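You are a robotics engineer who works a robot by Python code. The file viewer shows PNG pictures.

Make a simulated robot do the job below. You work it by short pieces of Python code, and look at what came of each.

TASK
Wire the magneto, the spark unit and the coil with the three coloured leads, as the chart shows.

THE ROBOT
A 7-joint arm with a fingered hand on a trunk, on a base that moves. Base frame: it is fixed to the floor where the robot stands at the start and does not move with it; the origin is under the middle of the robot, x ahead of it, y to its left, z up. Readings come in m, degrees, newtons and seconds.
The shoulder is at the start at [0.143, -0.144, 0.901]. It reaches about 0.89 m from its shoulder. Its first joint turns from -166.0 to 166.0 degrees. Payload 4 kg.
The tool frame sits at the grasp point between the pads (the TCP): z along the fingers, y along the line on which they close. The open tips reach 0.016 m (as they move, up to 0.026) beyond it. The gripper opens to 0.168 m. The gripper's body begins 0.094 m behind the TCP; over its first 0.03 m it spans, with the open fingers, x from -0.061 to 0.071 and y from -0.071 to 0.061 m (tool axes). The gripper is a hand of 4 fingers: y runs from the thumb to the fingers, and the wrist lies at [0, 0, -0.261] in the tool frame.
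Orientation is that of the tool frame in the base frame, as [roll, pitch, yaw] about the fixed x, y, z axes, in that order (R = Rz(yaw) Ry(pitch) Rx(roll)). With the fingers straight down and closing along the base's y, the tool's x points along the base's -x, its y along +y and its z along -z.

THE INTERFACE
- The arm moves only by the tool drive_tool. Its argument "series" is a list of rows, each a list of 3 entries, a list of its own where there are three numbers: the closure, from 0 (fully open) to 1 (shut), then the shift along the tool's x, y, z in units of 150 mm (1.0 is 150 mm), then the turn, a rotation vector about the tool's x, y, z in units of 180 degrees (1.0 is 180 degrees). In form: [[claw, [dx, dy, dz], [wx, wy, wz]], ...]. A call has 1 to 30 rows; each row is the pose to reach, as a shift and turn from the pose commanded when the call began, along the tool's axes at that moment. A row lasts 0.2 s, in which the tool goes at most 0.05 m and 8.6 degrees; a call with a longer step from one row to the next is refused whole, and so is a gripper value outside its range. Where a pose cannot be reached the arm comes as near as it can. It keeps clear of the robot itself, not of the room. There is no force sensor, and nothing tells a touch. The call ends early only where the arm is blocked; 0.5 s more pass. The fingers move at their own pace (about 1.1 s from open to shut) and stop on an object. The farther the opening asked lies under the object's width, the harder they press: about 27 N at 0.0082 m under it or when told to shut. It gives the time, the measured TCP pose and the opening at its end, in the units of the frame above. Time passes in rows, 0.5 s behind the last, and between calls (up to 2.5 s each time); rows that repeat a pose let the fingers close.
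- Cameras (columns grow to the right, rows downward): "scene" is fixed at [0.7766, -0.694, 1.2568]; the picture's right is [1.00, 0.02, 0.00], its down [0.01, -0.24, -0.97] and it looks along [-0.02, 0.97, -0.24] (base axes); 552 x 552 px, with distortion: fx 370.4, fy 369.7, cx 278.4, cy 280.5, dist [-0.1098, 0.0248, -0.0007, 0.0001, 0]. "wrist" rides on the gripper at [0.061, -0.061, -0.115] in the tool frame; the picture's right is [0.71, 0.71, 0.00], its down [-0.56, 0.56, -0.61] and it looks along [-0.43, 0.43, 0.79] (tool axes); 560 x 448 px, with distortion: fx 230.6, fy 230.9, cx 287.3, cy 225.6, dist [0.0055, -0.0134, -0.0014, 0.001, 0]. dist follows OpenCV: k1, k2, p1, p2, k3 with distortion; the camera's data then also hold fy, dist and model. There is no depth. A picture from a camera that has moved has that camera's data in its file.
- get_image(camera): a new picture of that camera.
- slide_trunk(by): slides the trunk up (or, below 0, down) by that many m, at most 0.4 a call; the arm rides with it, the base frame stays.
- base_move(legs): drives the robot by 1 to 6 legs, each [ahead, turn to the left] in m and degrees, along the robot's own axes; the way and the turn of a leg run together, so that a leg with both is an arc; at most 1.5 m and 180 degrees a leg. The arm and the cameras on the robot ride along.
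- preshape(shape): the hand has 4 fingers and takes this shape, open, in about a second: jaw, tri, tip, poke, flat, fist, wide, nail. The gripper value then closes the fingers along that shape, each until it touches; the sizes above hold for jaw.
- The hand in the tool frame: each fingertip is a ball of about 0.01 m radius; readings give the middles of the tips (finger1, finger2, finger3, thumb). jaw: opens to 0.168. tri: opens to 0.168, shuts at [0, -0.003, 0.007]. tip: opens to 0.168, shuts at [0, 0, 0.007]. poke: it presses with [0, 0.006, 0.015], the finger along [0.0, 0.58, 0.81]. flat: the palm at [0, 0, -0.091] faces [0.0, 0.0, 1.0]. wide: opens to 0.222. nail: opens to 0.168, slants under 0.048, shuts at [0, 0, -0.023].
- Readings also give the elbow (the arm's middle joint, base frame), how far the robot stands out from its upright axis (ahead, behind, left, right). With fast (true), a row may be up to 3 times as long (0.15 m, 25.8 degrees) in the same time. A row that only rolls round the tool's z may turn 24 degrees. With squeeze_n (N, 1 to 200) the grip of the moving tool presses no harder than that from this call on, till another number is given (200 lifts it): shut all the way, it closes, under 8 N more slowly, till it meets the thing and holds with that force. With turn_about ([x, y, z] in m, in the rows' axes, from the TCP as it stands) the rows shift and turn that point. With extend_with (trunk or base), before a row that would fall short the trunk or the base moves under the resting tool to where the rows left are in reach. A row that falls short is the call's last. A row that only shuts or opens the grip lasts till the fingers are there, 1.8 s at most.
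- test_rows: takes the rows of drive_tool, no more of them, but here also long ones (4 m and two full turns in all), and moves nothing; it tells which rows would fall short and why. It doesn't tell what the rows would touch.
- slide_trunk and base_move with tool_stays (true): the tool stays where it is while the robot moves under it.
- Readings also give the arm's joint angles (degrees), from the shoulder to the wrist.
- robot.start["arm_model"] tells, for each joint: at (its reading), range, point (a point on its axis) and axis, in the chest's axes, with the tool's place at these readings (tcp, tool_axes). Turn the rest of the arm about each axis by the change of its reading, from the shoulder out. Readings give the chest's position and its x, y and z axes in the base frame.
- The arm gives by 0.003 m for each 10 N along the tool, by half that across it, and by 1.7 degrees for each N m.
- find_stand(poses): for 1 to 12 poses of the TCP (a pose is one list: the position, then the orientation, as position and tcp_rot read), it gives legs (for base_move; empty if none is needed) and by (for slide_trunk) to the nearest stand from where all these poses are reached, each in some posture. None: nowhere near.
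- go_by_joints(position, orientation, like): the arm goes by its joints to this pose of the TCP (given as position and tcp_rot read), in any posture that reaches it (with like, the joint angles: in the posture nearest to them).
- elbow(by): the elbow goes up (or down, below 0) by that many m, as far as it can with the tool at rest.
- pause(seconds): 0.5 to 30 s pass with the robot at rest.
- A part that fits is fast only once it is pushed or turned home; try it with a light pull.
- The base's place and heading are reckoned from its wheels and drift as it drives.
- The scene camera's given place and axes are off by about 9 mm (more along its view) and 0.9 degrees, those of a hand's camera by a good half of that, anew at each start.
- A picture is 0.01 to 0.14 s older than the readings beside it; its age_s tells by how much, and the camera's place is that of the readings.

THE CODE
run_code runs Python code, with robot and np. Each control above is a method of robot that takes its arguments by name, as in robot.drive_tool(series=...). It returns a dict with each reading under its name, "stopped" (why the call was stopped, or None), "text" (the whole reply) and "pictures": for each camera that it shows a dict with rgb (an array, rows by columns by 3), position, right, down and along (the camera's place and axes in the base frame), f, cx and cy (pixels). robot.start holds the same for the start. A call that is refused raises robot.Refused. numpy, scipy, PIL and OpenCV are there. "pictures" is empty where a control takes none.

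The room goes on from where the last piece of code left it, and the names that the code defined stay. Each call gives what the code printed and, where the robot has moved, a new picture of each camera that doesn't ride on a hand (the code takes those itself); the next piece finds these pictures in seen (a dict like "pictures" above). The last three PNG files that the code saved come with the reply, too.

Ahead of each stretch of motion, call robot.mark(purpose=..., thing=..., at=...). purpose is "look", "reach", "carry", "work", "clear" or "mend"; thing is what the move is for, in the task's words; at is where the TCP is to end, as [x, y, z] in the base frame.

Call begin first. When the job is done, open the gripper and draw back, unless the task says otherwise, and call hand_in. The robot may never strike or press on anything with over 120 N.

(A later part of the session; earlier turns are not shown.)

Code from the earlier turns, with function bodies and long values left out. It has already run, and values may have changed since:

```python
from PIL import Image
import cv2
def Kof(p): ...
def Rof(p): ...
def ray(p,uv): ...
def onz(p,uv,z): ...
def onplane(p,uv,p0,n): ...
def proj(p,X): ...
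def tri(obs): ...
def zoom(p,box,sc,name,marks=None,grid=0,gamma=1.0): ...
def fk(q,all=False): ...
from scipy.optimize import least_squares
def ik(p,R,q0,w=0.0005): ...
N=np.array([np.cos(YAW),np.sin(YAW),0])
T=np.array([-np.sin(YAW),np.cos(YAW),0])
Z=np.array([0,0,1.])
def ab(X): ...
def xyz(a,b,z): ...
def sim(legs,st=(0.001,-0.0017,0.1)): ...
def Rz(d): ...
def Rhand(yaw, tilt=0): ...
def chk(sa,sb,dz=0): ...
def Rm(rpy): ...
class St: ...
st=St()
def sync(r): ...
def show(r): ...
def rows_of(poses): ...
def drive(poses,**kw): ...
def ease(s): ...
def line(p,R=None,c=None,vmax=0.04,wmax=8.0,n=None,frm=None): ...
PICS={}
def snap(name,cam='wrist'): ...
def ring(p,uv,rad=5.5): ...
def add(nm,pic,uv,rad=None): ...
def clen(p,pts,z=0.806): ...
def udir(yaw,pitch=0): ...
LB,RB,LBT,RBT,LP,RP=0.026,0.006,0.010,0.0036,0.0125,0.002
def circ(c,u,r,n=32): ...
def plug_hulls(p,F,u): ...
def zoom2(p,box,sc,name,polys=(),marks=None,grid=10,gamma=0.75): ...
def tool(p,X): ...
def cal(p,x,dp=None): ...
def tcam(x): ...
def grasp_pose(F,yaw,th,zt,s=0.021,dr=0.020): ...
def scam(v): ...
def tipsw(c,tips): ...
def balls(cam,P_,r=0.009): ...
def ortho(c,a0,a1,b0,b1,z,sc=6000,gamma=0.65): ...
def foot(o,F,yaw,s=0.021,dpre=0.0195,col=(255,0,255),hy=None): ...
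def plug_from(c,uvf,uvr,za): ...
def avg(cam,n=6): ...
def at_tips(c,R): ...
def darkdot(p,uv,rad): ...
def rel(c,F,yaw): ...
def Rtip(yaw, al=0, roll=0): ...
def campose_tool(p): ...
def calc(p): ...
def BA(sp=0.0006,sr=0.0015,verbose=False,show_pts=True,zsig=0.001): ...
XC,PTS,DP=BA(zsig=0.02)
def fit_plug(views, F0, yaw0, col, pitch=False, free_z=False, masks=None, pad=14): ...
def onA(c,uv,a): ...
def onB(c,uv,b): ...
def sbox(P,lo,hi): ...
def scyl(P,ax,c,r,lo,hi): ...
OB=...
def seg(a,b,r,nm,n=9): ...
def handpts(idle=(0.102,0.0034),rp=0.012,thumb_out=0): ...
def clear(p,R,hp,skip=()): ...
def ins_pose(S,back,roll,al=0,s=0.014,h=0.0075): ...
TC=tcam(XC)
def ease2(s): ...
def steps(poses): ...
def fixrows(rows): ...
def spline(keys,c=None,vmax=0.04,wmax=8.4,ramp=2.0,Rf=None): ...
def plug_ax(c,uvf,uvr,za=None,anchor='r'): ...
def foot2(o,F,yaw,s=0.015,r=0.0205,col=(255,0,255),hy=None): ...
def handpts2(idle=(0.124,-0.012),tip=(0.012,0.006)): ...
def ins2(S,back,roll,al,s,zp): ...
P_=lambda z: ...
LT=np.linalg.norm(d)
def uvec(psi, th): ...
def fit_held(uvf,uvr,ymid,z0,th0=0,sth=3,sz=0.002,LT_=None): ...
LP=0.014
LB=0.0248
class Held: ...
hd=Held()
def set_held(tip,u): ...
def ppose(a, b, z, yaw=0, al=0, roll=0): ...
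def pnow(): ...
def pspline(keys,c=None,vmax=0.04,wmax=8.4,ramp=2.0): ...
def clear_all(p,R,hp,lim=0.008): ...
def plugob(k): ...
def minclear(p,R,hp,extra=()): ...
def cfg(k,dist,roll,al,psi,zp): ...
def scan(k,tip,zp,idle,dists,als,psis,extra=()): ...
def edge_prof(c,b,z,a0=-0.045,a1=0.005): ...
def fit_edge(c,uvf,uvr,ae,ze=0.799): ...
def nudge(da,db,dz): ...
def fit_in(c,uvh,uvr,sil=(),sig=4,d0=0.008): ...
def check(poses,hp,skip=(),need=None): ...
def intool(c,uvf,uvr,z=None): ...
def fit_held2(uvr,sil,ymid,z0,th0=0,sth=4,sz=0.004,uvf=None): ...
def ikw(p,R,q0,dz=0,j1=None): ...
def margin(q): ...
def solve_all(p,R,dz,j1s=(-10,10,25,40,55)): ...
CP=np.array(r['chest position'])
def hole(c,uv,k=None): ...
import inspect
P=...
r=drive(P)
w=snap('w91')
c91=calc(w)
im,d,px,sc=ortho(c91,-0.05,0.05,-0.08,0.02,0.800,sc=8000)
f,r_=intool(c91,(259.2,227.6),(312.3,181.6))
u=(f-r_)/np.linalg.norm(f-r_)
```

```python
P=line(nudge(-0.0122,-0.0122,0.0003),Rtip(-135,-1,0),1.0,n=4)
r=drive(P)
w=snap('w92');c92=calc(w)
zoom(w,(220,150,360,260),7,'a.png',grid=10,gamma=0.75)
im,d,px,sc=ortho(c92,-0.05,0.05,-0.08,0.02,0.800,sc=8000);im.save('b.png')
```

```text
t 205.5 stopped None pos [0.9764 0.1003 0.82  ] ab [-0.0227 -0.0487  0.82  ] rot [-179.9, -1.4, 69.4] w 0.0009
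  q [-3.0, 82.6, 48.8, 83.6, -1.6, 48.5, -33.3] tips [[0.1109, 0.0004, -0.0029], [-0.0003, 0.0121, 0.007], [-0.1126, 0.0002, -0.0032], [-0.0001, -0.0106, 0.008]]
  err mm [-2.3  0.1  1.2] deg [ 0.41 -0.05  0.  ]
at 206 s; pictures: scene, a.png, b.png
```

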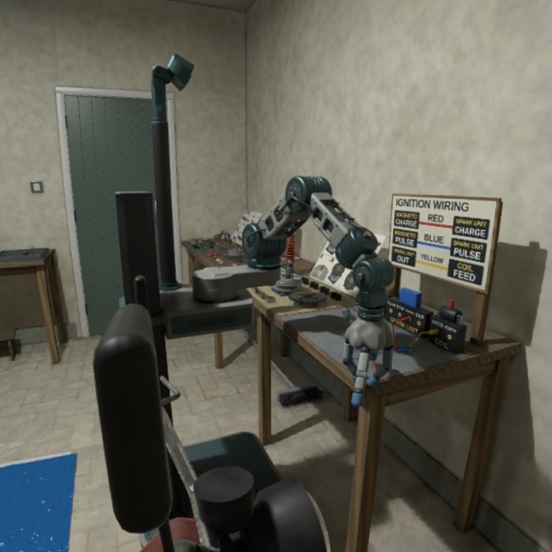

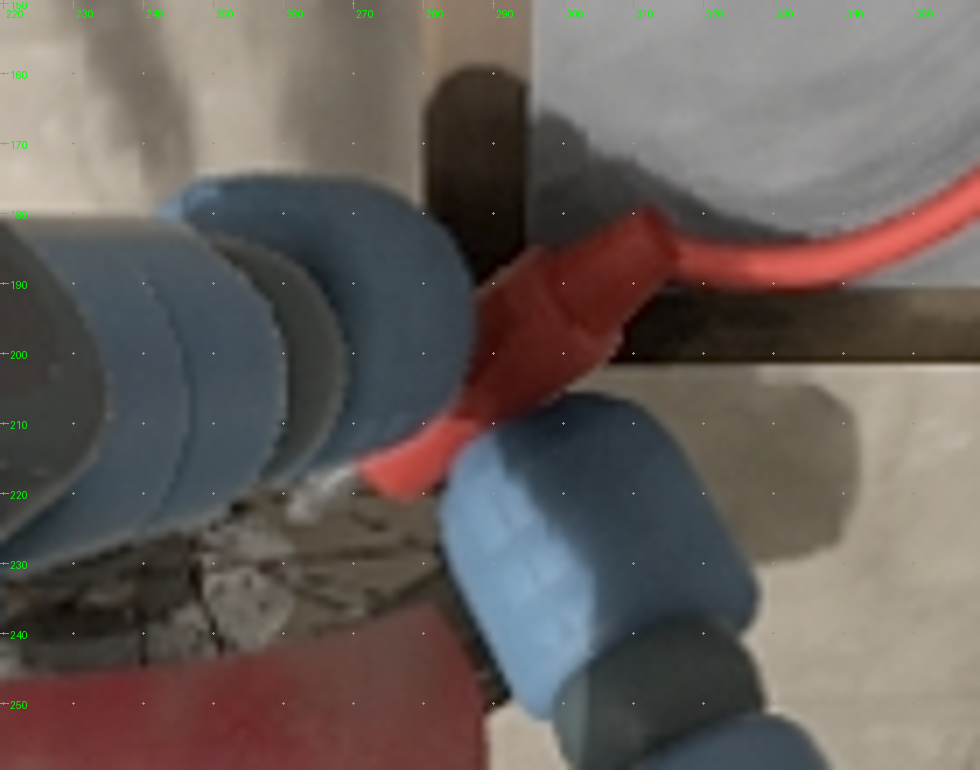

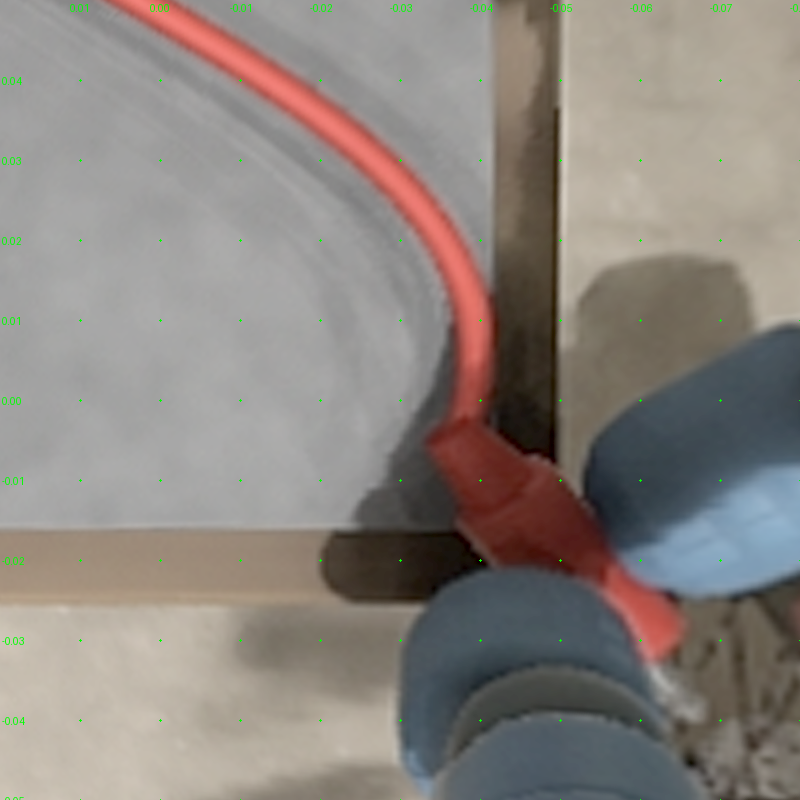

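```python
def fit_corner(c,uvf,uvr,sil=(),cw=(-0.0248,-0.0497)):
    Wc=xyz(cw[0],cw[1],0.799)
    def U(v):
        y,t=np.radians(v[3:5]);return np.cos(t)*(np.cos(y)*N+np.sin(y)*T)+np.sin(t)*Z
    def f(v):
        u=U(v);tip=v[:3];h=np.cross(Z,u);h/=np.linalg.norm(h);n=np.cross(u,h)
        q=proj(c,np.r_[circ(tip-LP*u,u,RB*0.99,64),circ(tip-(LP+LB)*u,u,RB*0.99,64)]).astype(np.float32);hl=cv2.convexHull(q)
        return np.r_[(proj(c,tip)[0]-uvf)/0.6,(proj(c,tip-LT*u)[0]-uvr)/0.7,[cv2.pointPolygonTest(hl,(float(p[0]),float(p[1])),True)/0.4 for p in sil],((tip-Wc)@n-RB)/0.0007]
    Hs=np.diag([1e-4,1e-4,1e-4,.2,.2])
    s=least_squares(f,np.r_[xyz(-0.04,-0.065,0.802),-135,-8],x_scale=[.001,.001,.001,1,1],jac=lambda v:np.array([(f(v+h)-f(v-h))/(2*h.sum()) for h in Hs]).T);v=s.x;u=U(v);tip=v[:3]
    print('tip',ab(tip),'yaw %.1f pitch %.1f'%tuple(v[3:]),np.round(s.fun,1),'s13',ab(tip-u*(LP+.013)),'corner at s %.1f lateral %.1f'%(((tip-Wc)@u-LP)*1000,(tip-Wc)@np.cross(Z,u)*1000));return tip,u
tp,u=fit_corner(c92,(261.5,222.8),(313.5,183))
zoom2(c92,(240,160,340,240),10,'a.png',polys=plug_hulls(c92,tp-u*LP,u))
for k in ['w74','w75','w76','w77','w78','w79']:
    print(k,ab(PICS[k]['tcp']),PICS[k]['tips'][1])
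```

```text
tip [-0.0394 -0.0657  0.8017] yaw -134.5 pitch -8.8 [ 0. -0. -0. -0. -0.] s13 [-0.0206 -0.0467  0.8058] corner at s 7.0 lateral 0.9
w74 [-0.018  -0.0454  0.821 ] [-0.0003  0.0061  0.0062]
w75 [-0.007  -0.0326  0.8227] [-0.0003  0.005   0.0046]
w76 [-0.0199 -0.0468  0.8198] [0.0004 0.0198 0.0076]
w77 [-0.0222 -0.0421  0.8149] [0.0004 0.0198 0.0076]
w78 [-0.0223 -0.0438  0.8437] [-0.0008  0.0124  0.0057]
w79 [-0.0212 -0.0474  0.8154] [0.0011 0.0191 0.0056]
at 206 s; pictures: a.png
```

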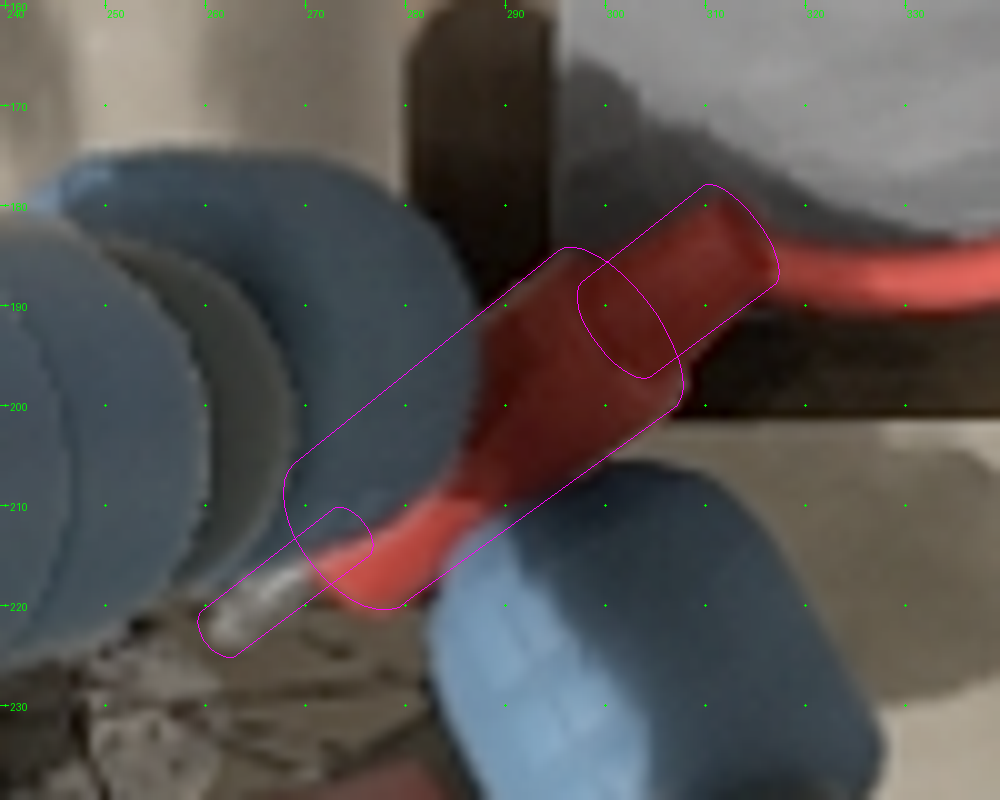

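```python
HW=handpts2((0.098,0.005),(0.014,0.007));HN=handpts2((0.124,-0.012),(0.014,0.007));HM=handpts2((0.111,-0.003),(0.014,0.007))
def seated(k,s,th,roll,yaw=0,hps=None,extra=0):
    u=np.array([-np.cos(np.radians(th)),0,np.sin(np.radians(th))]);L=LP+s;tip=np.array([0,0,0.009])+u*L
    old=dict(vars(hd));set_held(tip,u);S_=ab(PTS[k]);p,R=ppose(S_[0]-s+extra,S_[1],S_[2],yaw,0,roll);vars(hd).update(old)
    return p,R
for s in (0.013,0.016):
  for th in (4,9):
    for roll in (36,40,44,48,52):
        p,R=seated('m2',s,th,roll)
        print(s,th,roll,clear_all(p,R,HW),clear_all(p,R,HN))
```

```text
0.013 4 36 {'spark/pinch1': 5.7, 'mag/pinch1': 3.7, 'mag/pinch2': 2.1, 'stator/idleF': -5.8, 'stator/palm': -7.7} {'spark/pinch1': 5.7, 'mag/pinch1': 3.7, 'mag/pinch2': 2.1, 'stator/idleF': -4.1, 'stator/palm': -7.7}
0.013 4 40 {'spark/pinch1': 5.5, 'mag/pinch1': 3.7, 'mag/pinch2': 2.1, 'stator/idleF': 0.1, 'stator/palm': -5.2} {'spark/pinch1': 5.5, 'mag/pinch1': 3.7, 'mag/pinch2': 2.1, 'stator/idleF': 1.4, 'stator/palm': -5.2}
0.013 4 44 {'spark/pinch1': 5.3, 'mag/pinch1': 3.7, 'mag/pinch2': 2.1, 'stator/idleF': 5.7, 'stator/palm': -0.1} {'spark/pinch1': 5.3, 'mag/pinch1': 3.7, 'mag/pinch2': 2.1, 'stator/idleF': 7.3, 'stator/palm': -0.1}
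0.013 4 48 {'spark/palm': 7.4, 'spark/pinch1': 5.2, 'mag/idleF': 6.5, 'mag/pinch1': 3.7, 'mag/pinch2': 2.1, 'stator/palm': 5.8} {'spark/palm': 7.4, 'spark/pinch1': 5.2, 'mag/pinch1': 3.7, 'mag/pinch2': 2.1, 'stator/palm': 5.8}
0.013 4 52 {'spark/palm': 0.7, 'spark/pinch1': 5.2, 'mag/idleF': 3.4, 'mag/pinch1': 3.7, 'mag/pinch2': 2.1, 'box/wrist': 7.5} {'spark/palm': 0.7, 'spark/pinch1': 5.2, 'mag/idleF': 6.9, 'mag/pinch1': 3.7, 'mag/pinch2': 2.1, 'box/wrist': 7.5}
0.013 9 36 {'mag/pinch1': 7.7, 'mag/pinch2': 2.3, 'stator/idleF': -6.3, 'stator/palm': 2.5} {'mag/pinch1': 7.7, 'mag/pinch2': 2.3, 'stator/idleF': -5.2, 'stator/palm': 2.5}
0.013 9 40 {'mag/pinch1': 7.7, 'mag/pinch2': 2.3, 'stator/idleF': -0.7, 'stator/palm': 3.9} {'mag/pinch1': 7.7, 'mag/pinch2': 2.3, 'stator/idleF': 0.8, 'stator/palm': 3.9}
0.013 9 44 {'mag/pinch1': 7.7, 'mag/pinch2': 2.3, 'stator/idleF': 4.8, 'stator/palm': 7.2} {'mag/pinch1': 7.7, 'mag/pinch2': 2.3, 'stator/idleF': 6.9, 'stator/palm': 7.2}
0.013 9 48 {'mag/idleF': 5.2, 'mag/pinch1': 7.7, 'mag/pinch2': 2.3} {'mag/pinch1': 7.7, 'mag/pinch2': 2.3}
0.013 9 52 {'spark/palm': 3.6, 'mag/idleF': 1.8, 'mag/pinch1': 7.7, 'mag/pinch2': 2.3} {'spark/palm': 3.6, 'mag/idleF': 6.2, 'mag/pinch1': 7.7, 'mag/pinch2': 2.3}
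0.016 4 36 {'mag/pinch1': 6.7, 'mag/pinch2': 5.1, 'stator/idleF': -6.1, 'stator/palm': -4.7} {'mag/pinch1': 6.7, 'mag/pinch2': 5.1, 'stator/idleF': -5.4, 'stator/palm': -4.7}
0.016 4 40 {'mag/pinch1': 6.7, 'mag/pinch2': 5.1, 'stator/idleF': -0.8, 'stator/palm': -2.7} {'mag/pinch1': 6.7, 'mag/pinch2': 5.1, 'stator/idleF': 0.7, 'stator/palm': -2.7}
0.016 4 44 {'mag/idleF': 7.4, 'mag/pinch1': 6.7, 'mag/pinch2': 5.1, 'stator/idleF': 4.8, 'stator/palm': 1.6} {'mag/pinch1': 6.7, 'mag/pinch2': 5.1, 'stator/idleF': 6.6, 'stator/palm': 1.6}
0.016 4 48 {'spark/palm': 7.9, 'mag/idleF': 4.8, 'mag/pinch1': 6.7, 'mag/pinch2': 5.1, 'stator/palm': 7.1} {'spark/palm': 7.9, 'mag/pinch1': 6.7, 'mag/pinch2': 5.1, 'stator/palm': 7.1}
0.016 4 52 {'spark/palm': 0.8, 'mag/idleF': 1.4, 'mag/pinch1': 6.7, 'mag/pinch2': 5.1} {'spark/palm': 0.8, 'mag/idleF': 5.5, 'mag/pinch1': 6.7, 'mag/pinch2': 5.1}
0.016 9 36 {'mag/pinch2': 5.3, 'stator/idleF': -7.1, 'stator/palm': 5.5} {'mag/pinch2': 5.3, 'stator/idleF': -5.5, 'stator/palm': 5.5}
0.016 9 40 {'mag/pinch2': 5.3, 'stator/idleF': -1.4, 'stator/palm': 6.7} {'mag/pinch2': 5.3, 'stator/idleF': 0.4, 'stator/palm': 6.7}
0.016 9 44 {'mag/idleF': 6.5, 'mag/pinch2': 5.3, 'stator/idleF': 4.3} {'mag/pinch2': 5.3, 'stator/idleF': 6.0}
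0.016 9 48 {'mag/idleF': 3.7, 'mag/pinch2': 5.3} {'mag/pinch2': 5.3}
0.016 9 52 {'spark/palm': 5.2, 'mag/idleF': 0.1, 'mag/pinch2': 5.3} {'spark/palm': 5.2, 'mag/idleF': 5.1, 'mag/pinch2': 5.3}
at 206 s; pictures: none, as the robot has not moved
```

```python
robot.mark(purpose='reach',thing='red lead, second plug (deeper grip at the corner)',at=xyz(-0.0186,-0.0478,0.8148).tolist())
R0=Rtip(-135,0,0)
P=[(st.p,st.R,0.885),(nudge(0.001,0.001,0),R0,0.885)]
r=drive(P,squeeze_n=10)
w=snap('w93');c93=calc(w)
zoom(w,(220,150,360,260),7,'a.png',grid=10,gamma=0.75)
```

```text
t 207.0 stopped None pos [0.9766 0.101  0.819 ] ab [-0.0223 -0.0481  0.819 ] rot [-179.9, -0.1, 69.2] w 0.0194
  q [-4.0, 82.6, 48.7, 84.0, -0.1, 47.3, -33.5] tips [[0.124, -0.0003, -0.0138], [0.0001, 0.0187, 0.0072], [-0.1222, -0.0007, -0.0116], [-0.0001, -0.0192, 0.0062]]
  err mm [-2.6 -0.5  0.2] deg [ 0.13  0.06 -0.2 ]
at 207 s; pictures: scene, a.png
```

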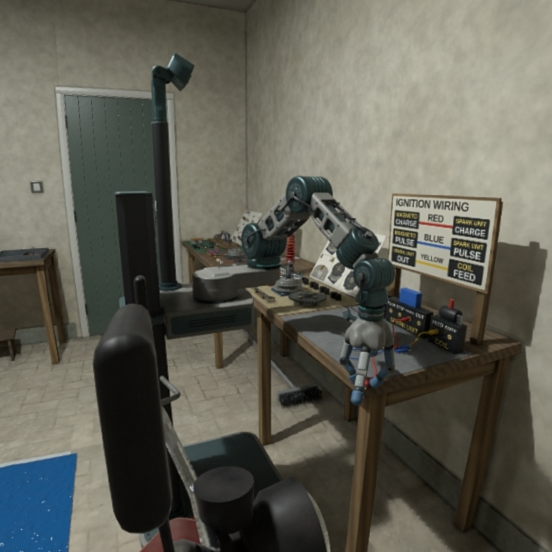

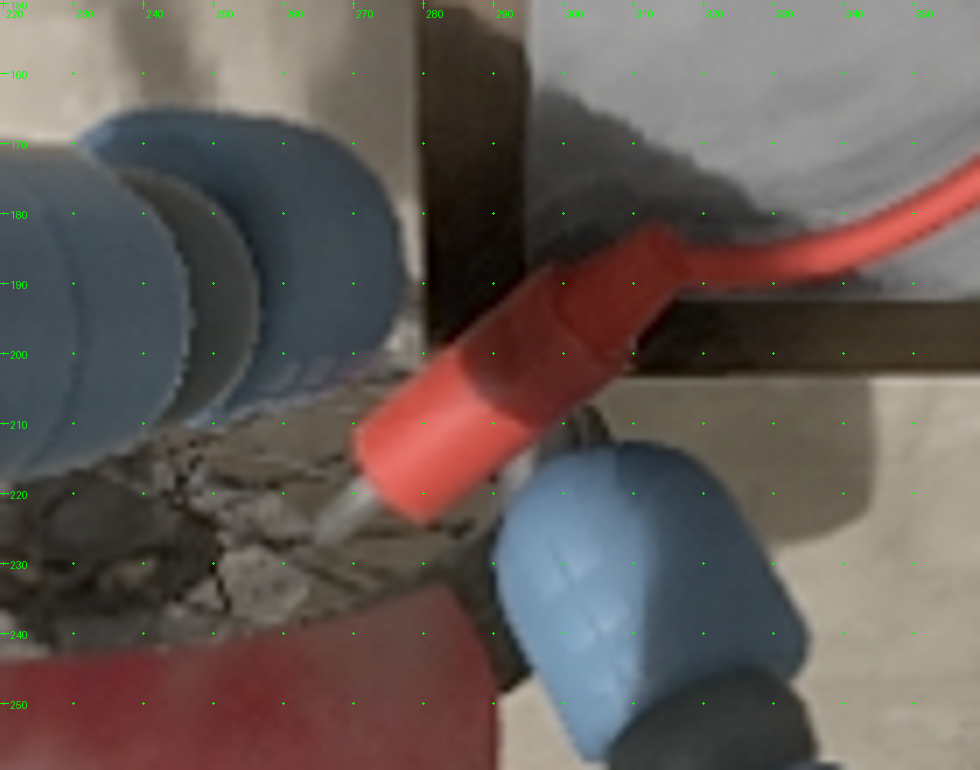

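```python
tp,u=fit_corner(c93,(264.3,226.3),(315,185),sil=[(280,200.8),(290,192.4),(288,215.8),(300,206)])
zoom2(c93,(240,160,340,240),10,'a.png',polys=plug_hulls(c93,tp-u*LP,u))
print(ab(st.p),ab(c93['t']))
```

```text
tip [-0.0373 -0.0665  0.8017] yaw -132.8 pitch -6.5 [-1.3 -1.2 -1.1 -1.7  1.3  1.8  2.5  3.3 -1.3] s13 [-0.0191 -0.0468  0.8048] corner at s 6.4 lateral 2.2
[-0.0197 -0.0487  0.8188] [-0.0223 -0.0475  0.8186]
at 207 s; pictures: a.png
```

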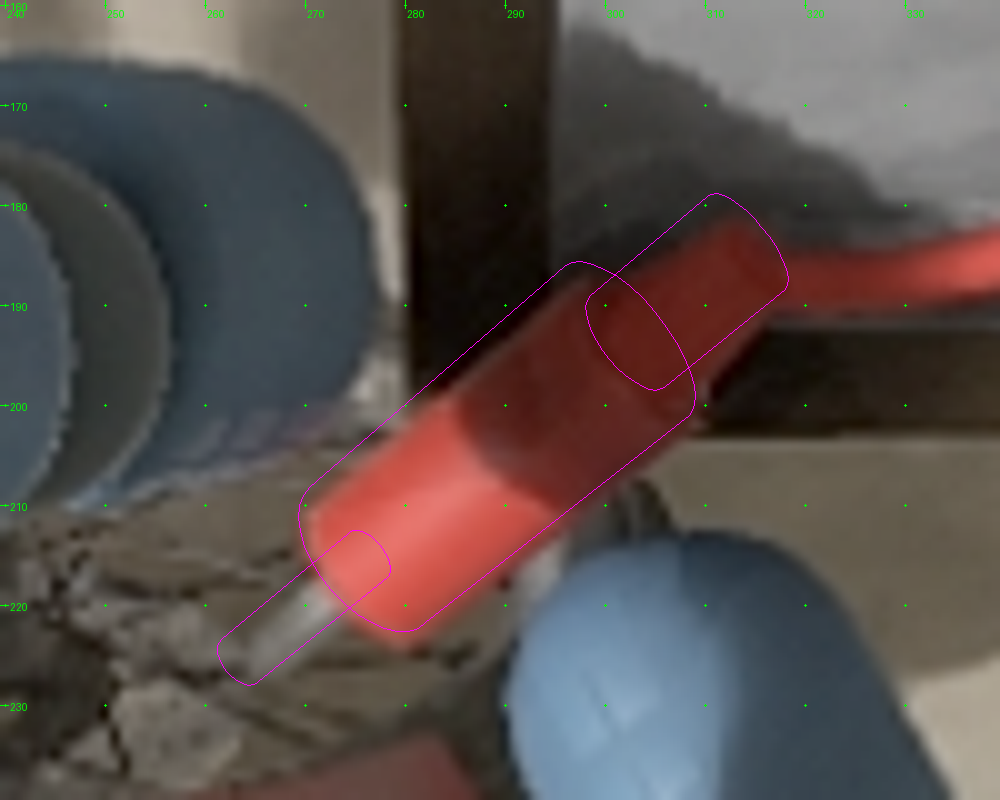

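```python
P=line(xyz(-0.0187,-0.0470,0.8143),R0,0.885,n=2)
r=drive(P)
w=snap('w94');c94=calc(w)
zoom(w,(220,150,360,260),7,'a.png',grid=10,gamma=0.75)
```

```text
t 207.7 stopped None pos [0.978  0.1045 0.815 ] ab [-0.0195 -0.0455  0.815 ] rot [-180.0, -0.1, 69.2] w 0.0194
  q [-4.2, 82.7, 49.0, 84.3, 0.0, 46.7, -33.3] tips [[0.124, -0.0003, -0.0138], [0.0001, 0.0187, 0.0072], [-0.124, 0.0002, -0.0119], [-0.0001, -0.0192, 0.0062]]
  err mm [-1.4  1.   0.7] deg [ 0.09 -0.04 -0.2 ]
at 208 s; pictures: scene, a.png
```

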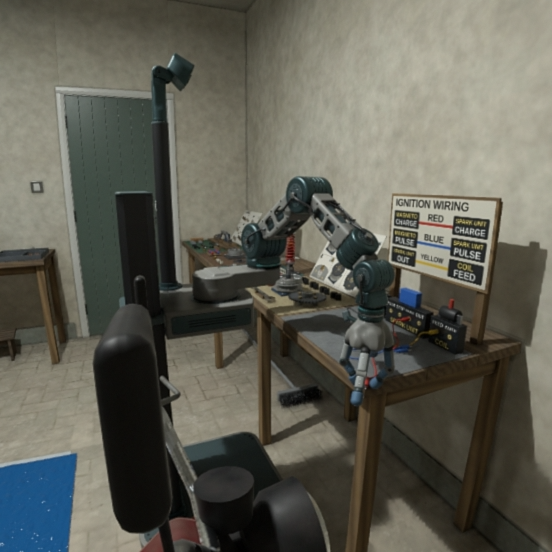

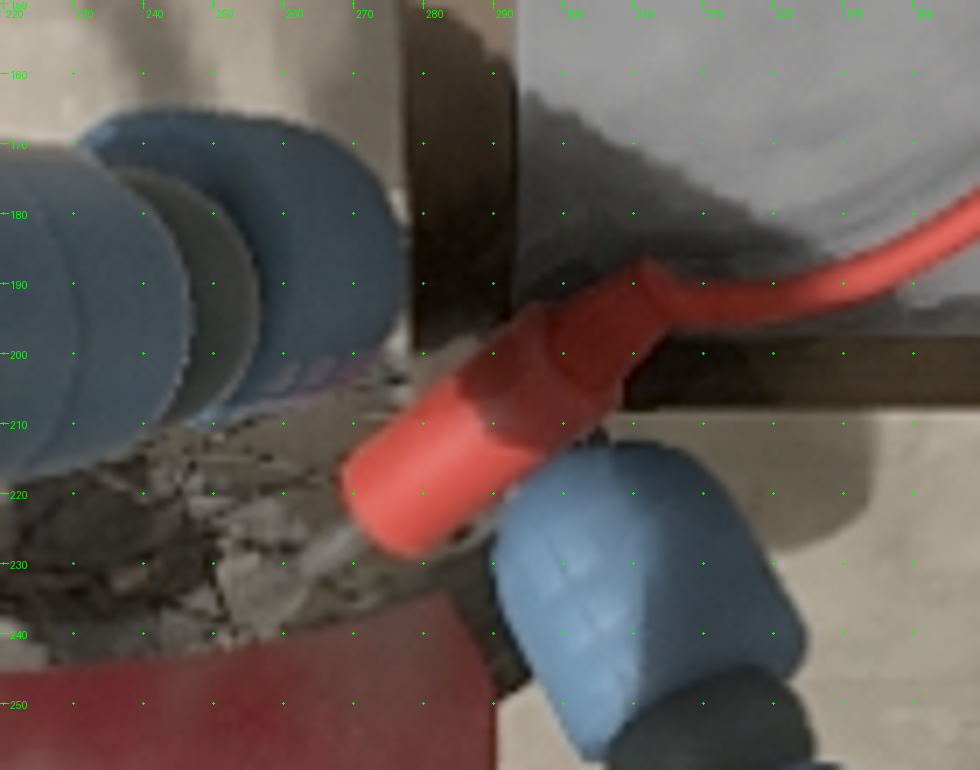

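```python
p1=nudge(-0.001,-0.0008,-0.001)
r=drive([(p1,R0,0.885),(p1,R0,1.0),(p1,R0,1.0)],squeeze_n=10)
w=snap('w95');c95=calc(w)
zoom(w,(220,150,360,260),7,'a.png',grid=10,gamma=0.75)
```

```text
t 209.4 stopped None pos [0.9757 0.103  0.8134] ab [-0.0223 -0.0459  0.8134] rot [-180.0, -0.1, 69.2] w 0.008
  q [-4.1, 82.8, 49.2, 84.3, -0.1, 46.5, -33.4] tips [[0.1114, 0.0, -0.0032], [0.0, 0.0134, 0.0068], [-0.1124, 0.0002, -0.0033], [0.0004, -0.013, 0.0069]]
  err mm [-3.1  0.7  0.1] deg [ 0.09 -0.04 -0.2 ]
at 209 s; pictures: scene, a.png
```

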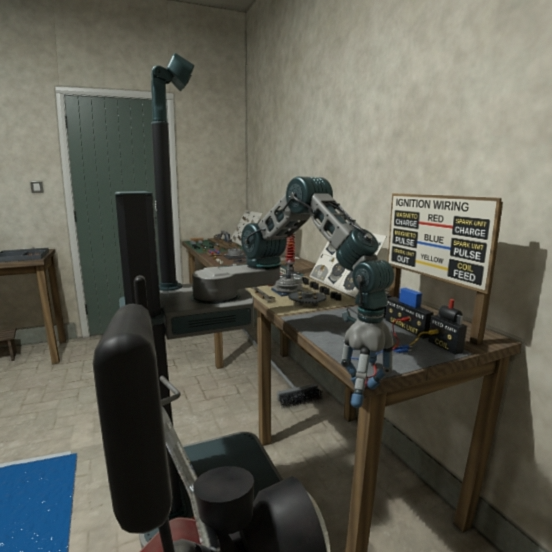

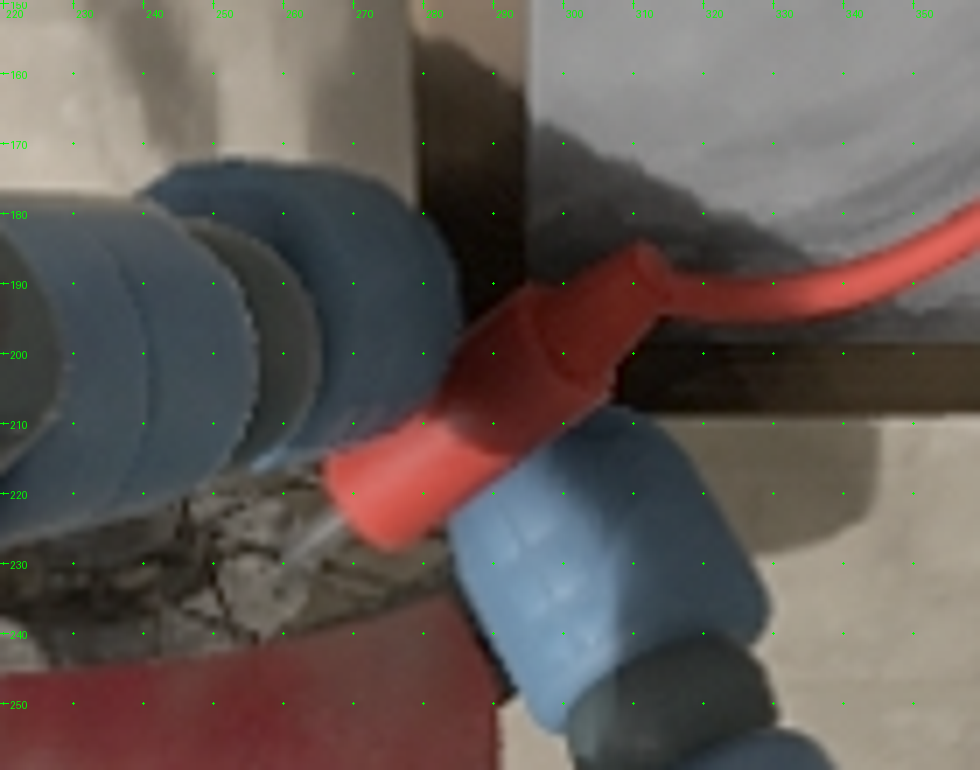

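```python
zoom(w,(245,175,325,240),12,'a.png',grid=5,gamma=0.7)
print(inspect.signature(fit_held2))
print(PICS['w80']['tips'],ab(PICS['w80']['tcp']))
for k in ['w81','w82','w83','w84','w85','w86']:print(k,ab(PICS[k]['tcp']),PICS[k]['tips'][[0,1,3]].tolist())
```

```text
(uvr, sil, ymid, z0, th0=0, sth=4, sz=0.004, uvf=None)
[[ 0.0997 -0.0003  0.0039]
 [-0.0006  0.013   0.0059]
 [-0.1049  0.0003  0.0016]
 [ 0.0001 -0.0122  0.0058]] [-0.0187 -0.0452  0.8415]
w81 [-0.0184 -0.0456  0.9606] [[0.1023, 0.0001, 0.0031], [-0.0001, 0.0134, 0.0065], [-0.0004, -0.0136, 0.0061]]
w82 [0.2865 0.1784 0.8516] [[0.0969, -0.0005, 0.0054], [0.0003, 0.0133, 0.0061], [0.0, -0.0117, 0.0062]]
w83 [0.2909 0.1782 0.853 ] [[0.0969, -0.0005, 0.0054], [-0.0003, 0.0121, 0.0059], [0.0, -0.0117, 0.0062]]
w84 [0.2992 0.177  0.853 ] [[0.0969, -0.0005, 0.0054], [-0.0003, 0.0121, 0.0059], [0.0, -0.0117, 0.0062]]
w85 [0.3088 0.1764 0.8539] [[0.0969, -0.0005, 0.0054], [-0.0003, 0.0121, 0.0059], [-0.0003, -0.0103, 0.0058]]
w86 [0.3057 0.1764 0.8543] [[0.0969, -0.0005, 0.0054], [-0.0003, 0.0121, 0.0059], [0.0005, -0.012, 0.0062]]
at 209 s; pictures: a.png
```

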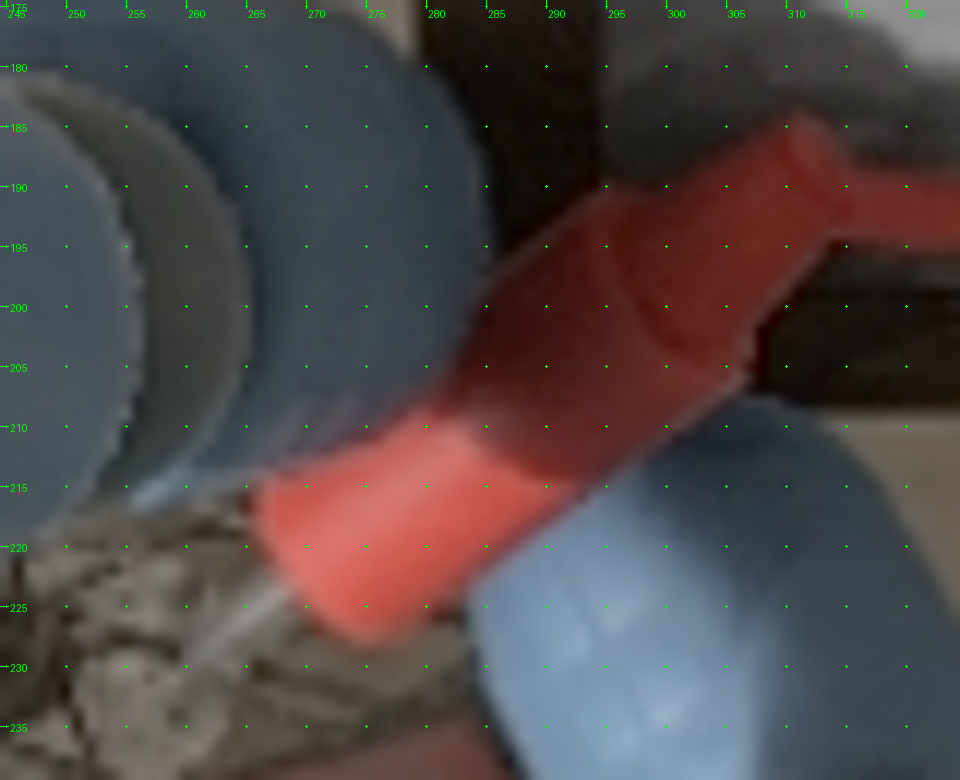

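```python
sil=[(265.6,217),(267.5,221.5),(271,226),(275,228.3),(279,226.5),(283,222.8),(290,217.5),(300,210),(305,206.5),(287,196.5),(292,192)]
tip,u=fit_held2((313,188.3),sil,0.0002,0.0085,th0=8,uvf=(259.8,230))
set_held(tip,u)
zoom2(dict(TC,rgb=w['rgb']),(245,175,325,240),12,'a.png',polys=plug_hulls(TC,tip-u*LP,u))
print(np.round(pnow(),4))
S=ab(PTS['m2']);print(S)
for roll in (42,44,46,48,50):
    p,R=ppose(S[0]-(hd.L-LP),S[1],S[2],0,0,roll)
    print(roll,clear_all(p,R,HW),clear_all(p,R,HN))
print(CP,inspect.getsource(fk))
```

```text
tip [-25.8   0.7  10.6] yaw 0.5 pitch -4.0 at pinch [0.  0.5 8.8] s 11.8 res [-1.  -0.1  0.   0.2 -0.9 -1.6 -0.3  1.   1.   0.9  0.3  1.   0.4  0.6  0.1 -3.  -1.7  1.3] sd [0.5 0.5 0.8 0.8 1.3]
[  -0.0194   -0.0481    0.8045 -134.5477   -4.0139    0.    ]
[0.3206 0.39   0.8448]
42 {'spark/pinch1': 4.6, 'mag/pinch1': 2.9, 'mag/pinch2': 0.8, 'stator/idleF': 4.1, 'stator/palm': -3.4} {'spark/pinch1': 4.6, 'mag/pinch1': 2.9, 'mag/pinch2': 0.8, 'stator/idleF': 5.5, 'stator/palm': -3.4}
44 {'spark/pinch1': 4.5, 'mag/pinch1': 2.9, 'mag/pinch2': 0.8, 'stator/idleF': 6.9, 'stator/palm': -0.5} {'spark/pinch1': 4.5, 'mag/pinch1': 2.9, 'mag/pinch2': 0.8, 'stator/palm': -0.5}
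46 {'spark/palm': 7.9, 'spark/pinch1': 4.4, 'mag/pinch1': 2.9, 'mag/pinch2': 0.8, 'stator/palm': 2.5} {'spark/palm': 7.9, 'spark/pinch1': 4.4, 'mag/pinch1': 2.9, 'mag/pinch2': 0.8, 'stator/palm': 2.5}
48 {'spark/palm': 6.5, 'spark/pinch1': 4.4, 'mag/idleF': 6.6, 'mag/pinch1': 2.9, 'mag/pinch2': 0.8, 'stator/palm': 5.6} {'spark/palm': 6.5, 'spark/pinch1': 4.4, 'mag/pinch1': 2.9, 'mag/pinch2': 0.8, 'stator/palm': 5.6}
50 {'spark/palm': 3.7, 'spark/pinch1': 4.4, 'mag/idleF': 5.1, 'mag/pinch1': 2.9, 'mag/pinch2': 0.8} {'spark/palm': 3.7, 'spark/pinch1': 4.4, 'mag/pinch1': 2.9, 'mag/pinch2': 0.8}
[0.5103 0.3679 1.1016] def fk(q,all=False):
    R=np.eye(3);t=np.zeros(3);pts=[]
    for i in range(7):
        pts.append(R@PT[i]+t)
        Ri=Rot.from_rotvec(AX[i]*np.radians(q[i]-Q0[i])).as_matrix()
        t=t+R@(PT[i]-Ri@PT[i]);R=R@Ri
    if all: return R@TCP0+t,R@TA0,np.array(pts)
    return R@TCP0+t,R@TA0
at 209 s; pictures: a.png
```

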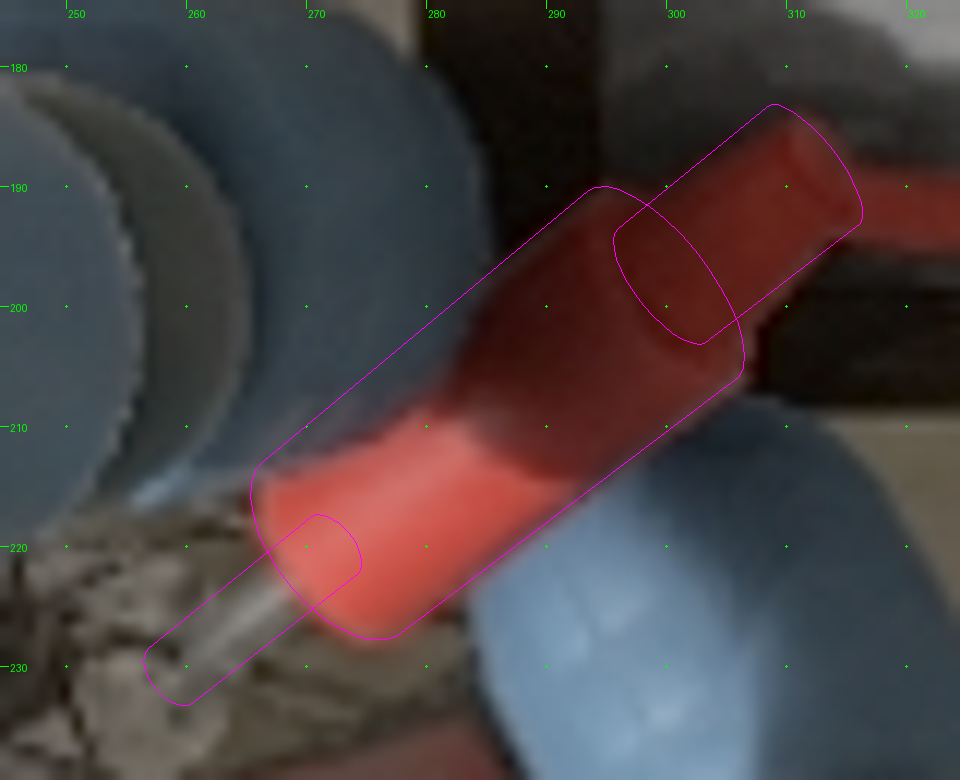

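```python
tip,u=fit_held2((313,188.3),sil,0.0002,0.0085,th0=-7,uvf=(259.8,230));set_held(tip,u)
g=np.mgrid[0.25:0.55:0.002,-0.06:0.6:0.002,0.79:1.05:0.002].reshape(3,-1).T
for k,f in OB.items():
    if k in('table',):continue
    d=f(g);m=g[d<=0.0005]
    if len(m):print(k,m.min(0).round(3),m.max(0).round(3))
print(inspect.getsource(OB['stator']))
```

```text
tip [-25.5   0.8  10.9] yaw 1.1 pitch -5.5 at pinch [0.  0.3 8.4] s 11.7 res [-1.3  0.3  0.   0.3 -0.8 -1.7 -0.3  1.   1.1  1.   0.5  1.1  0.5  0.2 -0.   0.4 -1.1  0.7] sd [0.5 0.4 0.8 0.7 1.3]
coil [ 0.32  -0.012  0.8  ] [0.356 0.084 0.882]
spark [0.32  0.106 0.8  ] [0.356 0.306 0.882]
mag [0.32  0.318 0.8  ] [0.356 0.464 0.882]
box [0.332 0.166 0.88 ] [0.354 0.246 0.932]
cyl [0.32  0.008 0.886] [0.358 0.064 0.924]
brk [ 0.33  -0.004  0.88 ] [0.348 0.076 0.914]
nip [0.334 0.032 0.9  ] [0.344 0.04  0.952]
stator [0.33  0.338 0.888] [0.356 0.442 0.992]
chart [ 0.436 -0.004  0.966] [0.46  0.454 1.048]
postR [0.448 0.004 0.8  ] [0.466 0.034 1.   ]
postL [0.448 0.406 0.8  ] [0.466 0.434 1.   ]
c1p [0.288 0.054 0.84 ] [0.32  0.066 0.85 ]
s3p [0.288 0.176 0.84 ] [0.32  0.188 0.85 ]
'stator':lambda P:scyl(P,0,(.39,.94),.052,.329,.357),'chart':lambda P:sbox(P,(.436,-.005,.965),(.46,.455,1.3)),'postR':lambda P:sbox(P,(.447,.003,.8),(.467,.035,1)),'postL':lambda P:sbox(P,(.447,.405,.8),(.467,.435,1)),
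at 209 s; pictures: none, as the robot has not moved
```

```python
apre=S[0]-hd.L-0.002;aseat=S[0]-(hd.L-LP)
for al in (0,3):
  for roll in (38,40,42,44,46,48):
    p,R=ppose(apre,S[1],S[2],0,al,roll)
    print('pre',al,roll,'W',clear_all(p,R,HW),'M',clear_all(p,R,HM),'N',clear_all(p,R,HN))
for roll in (42,44,46,48,50):
    p,R=ppose(aseat,S[1],S[2],0,0,roll)
    print('seat',roll,clear_all(p,R,HW),clear_all(p,R,HN))
```

```text
pre 0 38 W {'mag/idleF': 1.5, 'stator/idleF': -3.3} M {'stator/idleF': -2.8} N {'stator/idleF': -2.7}
pre 0 40 W {'mag/idleF': 0.6, 'stator/idleF': -0.7} M {'mag/idleF': 7.2, 'stator/idleF': -0.1} N {'stator/idleF': 0.2}
pre 0 42 W {'mag/idleF': -0.4, 'stator/idleF': 1.8} M {'mag/idleF': 5.6, 'stator/idleF': 2.6} N {'mag/idleF': 6.8, 'stator/idleF': 2.9}
pre 0 44 W {'mag/idleF': -1.4, 'stator/idleF': 4.4} M {'mag/idleF': 4.1, 'stator/idleF': 5.2} N {'mag/idleF': 5.2, 'stator/idleF': 5.5}
pre 0 46 W {'mag/idleF': -2.6, 'stator/idleF': 7.0} M {'mag/idleF': 2.6, 'stator/idleF': 7.8} N {'mag/idleF': 3.7}
pre 0 48 W {'mag/idleF': -4.2} M {'mag/idleF': 1.1} N {'mag/idleF': 2.2}
pre 3 38 W {'mag/idleF': 0.8, 'stator/idleF': -3.3} M {'stator/idleF': -2.9} N {'stator/idleF': -2.8}
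pre 3 40 W {'mag/idleF': -0.2, 'stator/idleF': -0.7} M {'mag/idleF': 7.3, 'stator/idleF': -0.1} N {'stator/idleF': 0.1}
pre 3 42 W {'mag/idleF': -1.0, 'stator/idleF': 1.9} M {'mag/idleF': 5.9, 'stator/idleF': 2.7} N {'mag/idleF': 7.2, 'stator/idleF': 2.9}
pre 3 44 W {'mag/idleF': -1.8, 'stator/idleF': 4.4} M {'mag/idleF': 4.5, 'stator/idleF': 5.5} N {'mag/idleF': 5.8, 'stator/idleF': 5.7}
pre 3 46 W {'mag/idleF': -3.1, 'stator/idleF': 6.9} M {'mag/idleF': 3.1} N {'mag/idleF': 4.1}
pre 3 48 W {'mag/idleF': -4.5} M {'mag/idleF': 1.2} N {'mag/idleF': 2.2}
seat 42 {'spark/pinch1': 6.8, 'mag/pinch1': 4.4, 'mag/pinch2': 0.5, 'stator/idleF': 4.1, 'stator/palm': -1.8} {'spark/pinch1': 6.8, 'mag/pinch1': 4.4, 'mag/pinch2': 0.5, 'stator/idleF': 5.6, 'stator/palm': -1.8}
seat 44 {'spark/pinch1': 6.7, 'mag/pinch1': 4.4, 'mag/pinch2': 0.5, 'stator/idleF': 6.9, 'stator/palm': 0.8} {'spark/pinch1': 6.7, 'mag/pinch1': 4.4, 'mag/pinch2': 0.5, 'stator/palm': 0.8}
seat 46 {'spark/pinch1': 6.6, 'mag/idleF': 7.5, 'mag/pinch1': 4.4, 'mag/pinch2': 0.5, 'stator/palm': 3.6} {'spark/pinch1': 6.6, 'mag/pinch1': 4.4, 'mag/pinch2': 0.5, 'stator/palm': 3.6}
seat 48 {'spark/palm': 7.2, 'spark/pinch1': 6.6, 'mag/idleF': 5.8, 'mag/pinch1': 4.4, 'mag/pinch2': 0.5, 'stator/palm': 6.5} {'spark/palm': 7.2, 'spark/pinch1': 6.6, 'mag/pinch1': 4.4, 'mag/pinch2': 0.5, 'stator/palm': 6.5}
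seat 50 {'spark/palm': 3.7, 'spark/pinch1': 6.6, 'mag/idleF': 4.1, 'mag/pinch1': 4.4, 'mag/pinch2': 0.5} {'spark/palm': 3.7, 'spark/pinch1': 6.6, 'mag/pinch1': 4.4, 'mag/pinch2': 0.5}
at 209 s; pictures: none, as the robot has not moved
```

```python
k0=pnow()
keys=[(0,*k0),(0.35,k0[0]+0.002,k0[1]+0.003,0.825,k0[3],k0[4],0),(1.0,0.012,0.01,0.875,-120,-2,0),(2,0.07,0.14,0.915,-72,0,10),(3,0.14,0.27,0.92,-22,0,30),(3.8,0.195,0.322,0.908,0,0,42)]
P=pspline(keys,c=1.0,vmax=0.035,wmax=7.5,ramp=3)
print(len(P));steps(P);check(P[2:],HW,skip=('table',))
t=robot.test_rows(series=fixrows(rows_of(P)));print(t['text'][:900])
```

```text
24
max step 0.0307 7.3
clearance (np.float64(0.0325), 'spark', 'idleF', 21)
every row is in reach
fingertips at the last pose, as now bent (base frame): [[0.918, 0.483, 0.911], [1.017, 0.536, 0.918], [1.128, 0.559, 0.923], [1.024, 0.518, 0.901]]
at 209 s; pictures: scene
```

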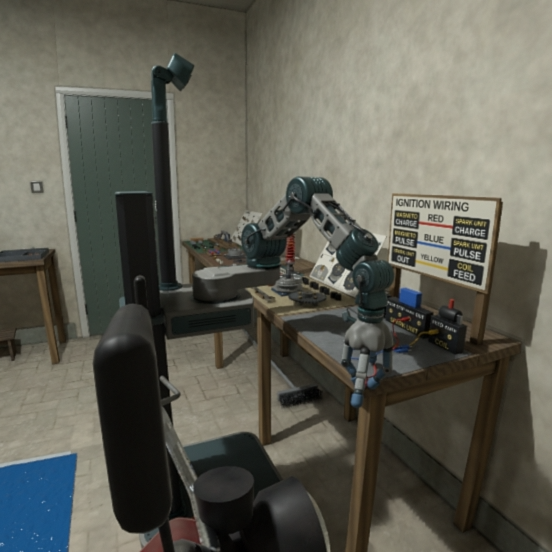

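```python
Q=P[1::2]+[(*ppose(0.28,0.325,0.903,0,0,42),1.0),(*ppose(apre,0.36,0.873,0,0,42),1.0),(*ppose(apre,S[1],S[2],0,0,43),1.0),(*ppose(aseat+0.012,S[1],S[2],0,0,48),1.0)]
t=robot.test_rows(series=fixrows(rows_of(Q)));print(t['text'][:600])
assert 'every row is in reach' in t['text']
robot.mark(purpose='carry',thing='red lead, second plug to magneto CHARGE',at=ppose(apre,S[1],S[2],0,0,43)[0].tolist())
r=drive(P[:4])
w=snap('w96');c96=calc(w)
zoom(w,(220,150,360,260),7,'a.png',grid=10,gamma=0.75)
Prest=P[4:]
```

```text
every row is in reach
fingertips at the last pose, as now bent (base frame): [[1.005, 0.597, 0.847], [1.104, 0.649, 0.856], [1.216, 0.671, 0.858], [1.11, 0.633, 0.836]]
t 210.7 stopped None pos [0.9791 0.1492 0.8741] ab [-0.0001 -0.0052  0.8741] rot [-180.0, 2.8, 78.8] w 0.0081
  q [-11.9, 84.9, 37.5, 91.7, 3.4, 49.1, -40.0] tips [[0.1068, 0.0005, 0.0011], [-0.0003, 0.0144, 0.0069], [-0.1124, 0.0002, -0.0033], [0.0002, -0.0137, 0.0063]]
  err mm [-3.6 -1.5  0.4] deg [-0.02  0.   -0.09]
at 211 s; pictures: scene, a.png
```

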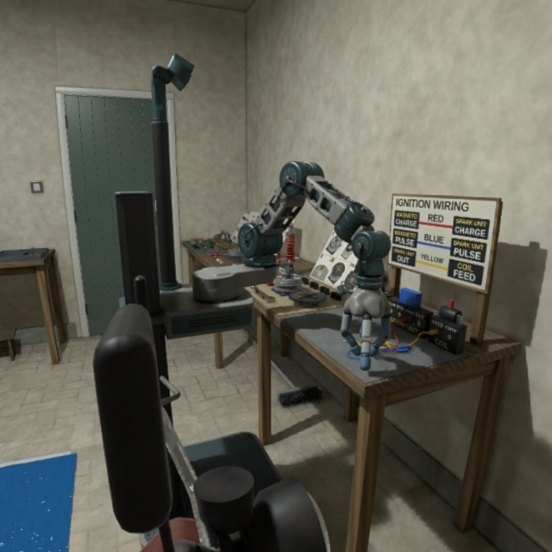

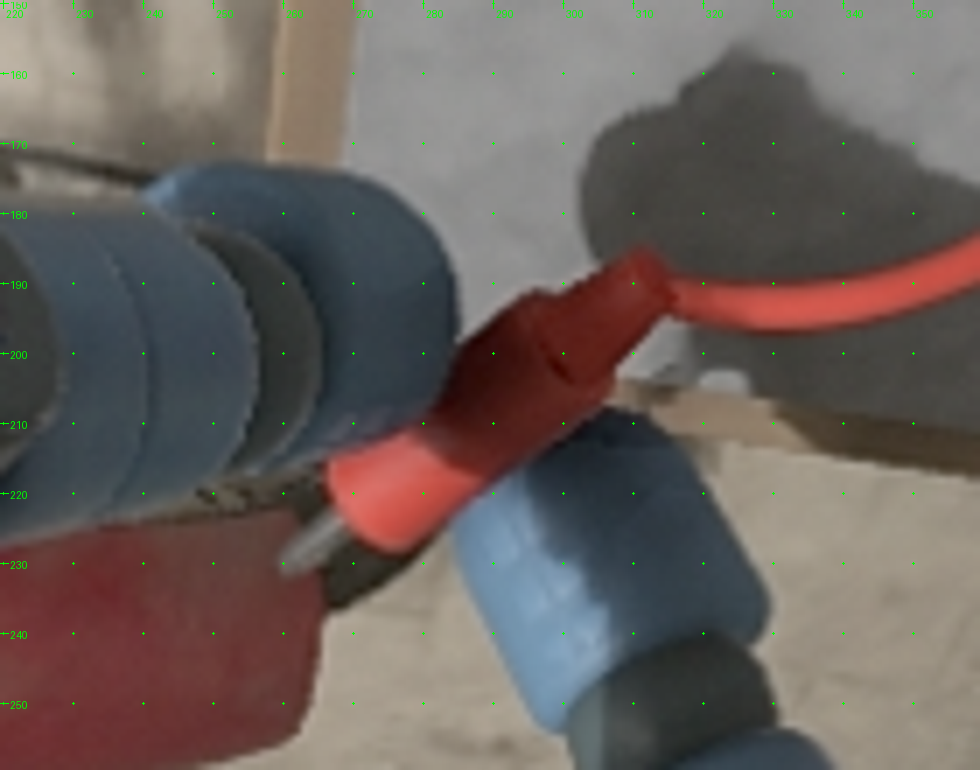

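```python
steps(Prest)
r=drive(Prest)
w=snap('w97');c97=calc(w)
Image.fromarray(w['rgb']).resize((1120,896),Image.BICUBIC).save('a.png')
zoom(w,(245,175,325,240),12,'b.png',grid=5,gamma=0.7)
s=avg('scene',4);zoom(s,(300,220,500,400),5,'c.png',gamma=0.7)
```

```text
max step 0.0285 7.3
t 215.2 stopped None pos [1.0216 0.521  0.9152] ab [0.1922 0.3158 0.9152] rot [137.9, 3.1, -160.2] w 0.0081
  q [-12.5, 66.9, 42.4, 96.1, -63.4, 58.8, -89.8] tips [[0.1025, 0.0001, 0.0017], [-0.0003, 0.0144, 0.0069], [-0.1031, 0.0001, 0.0014], [0.0002, -0.0137, 0.0063]]
  err mm [-1.6 -1.2  1.2] deg [-0.12  0.22 -0.07]
at 215 s; pictures: scene, a.png, b.png, c.png
```

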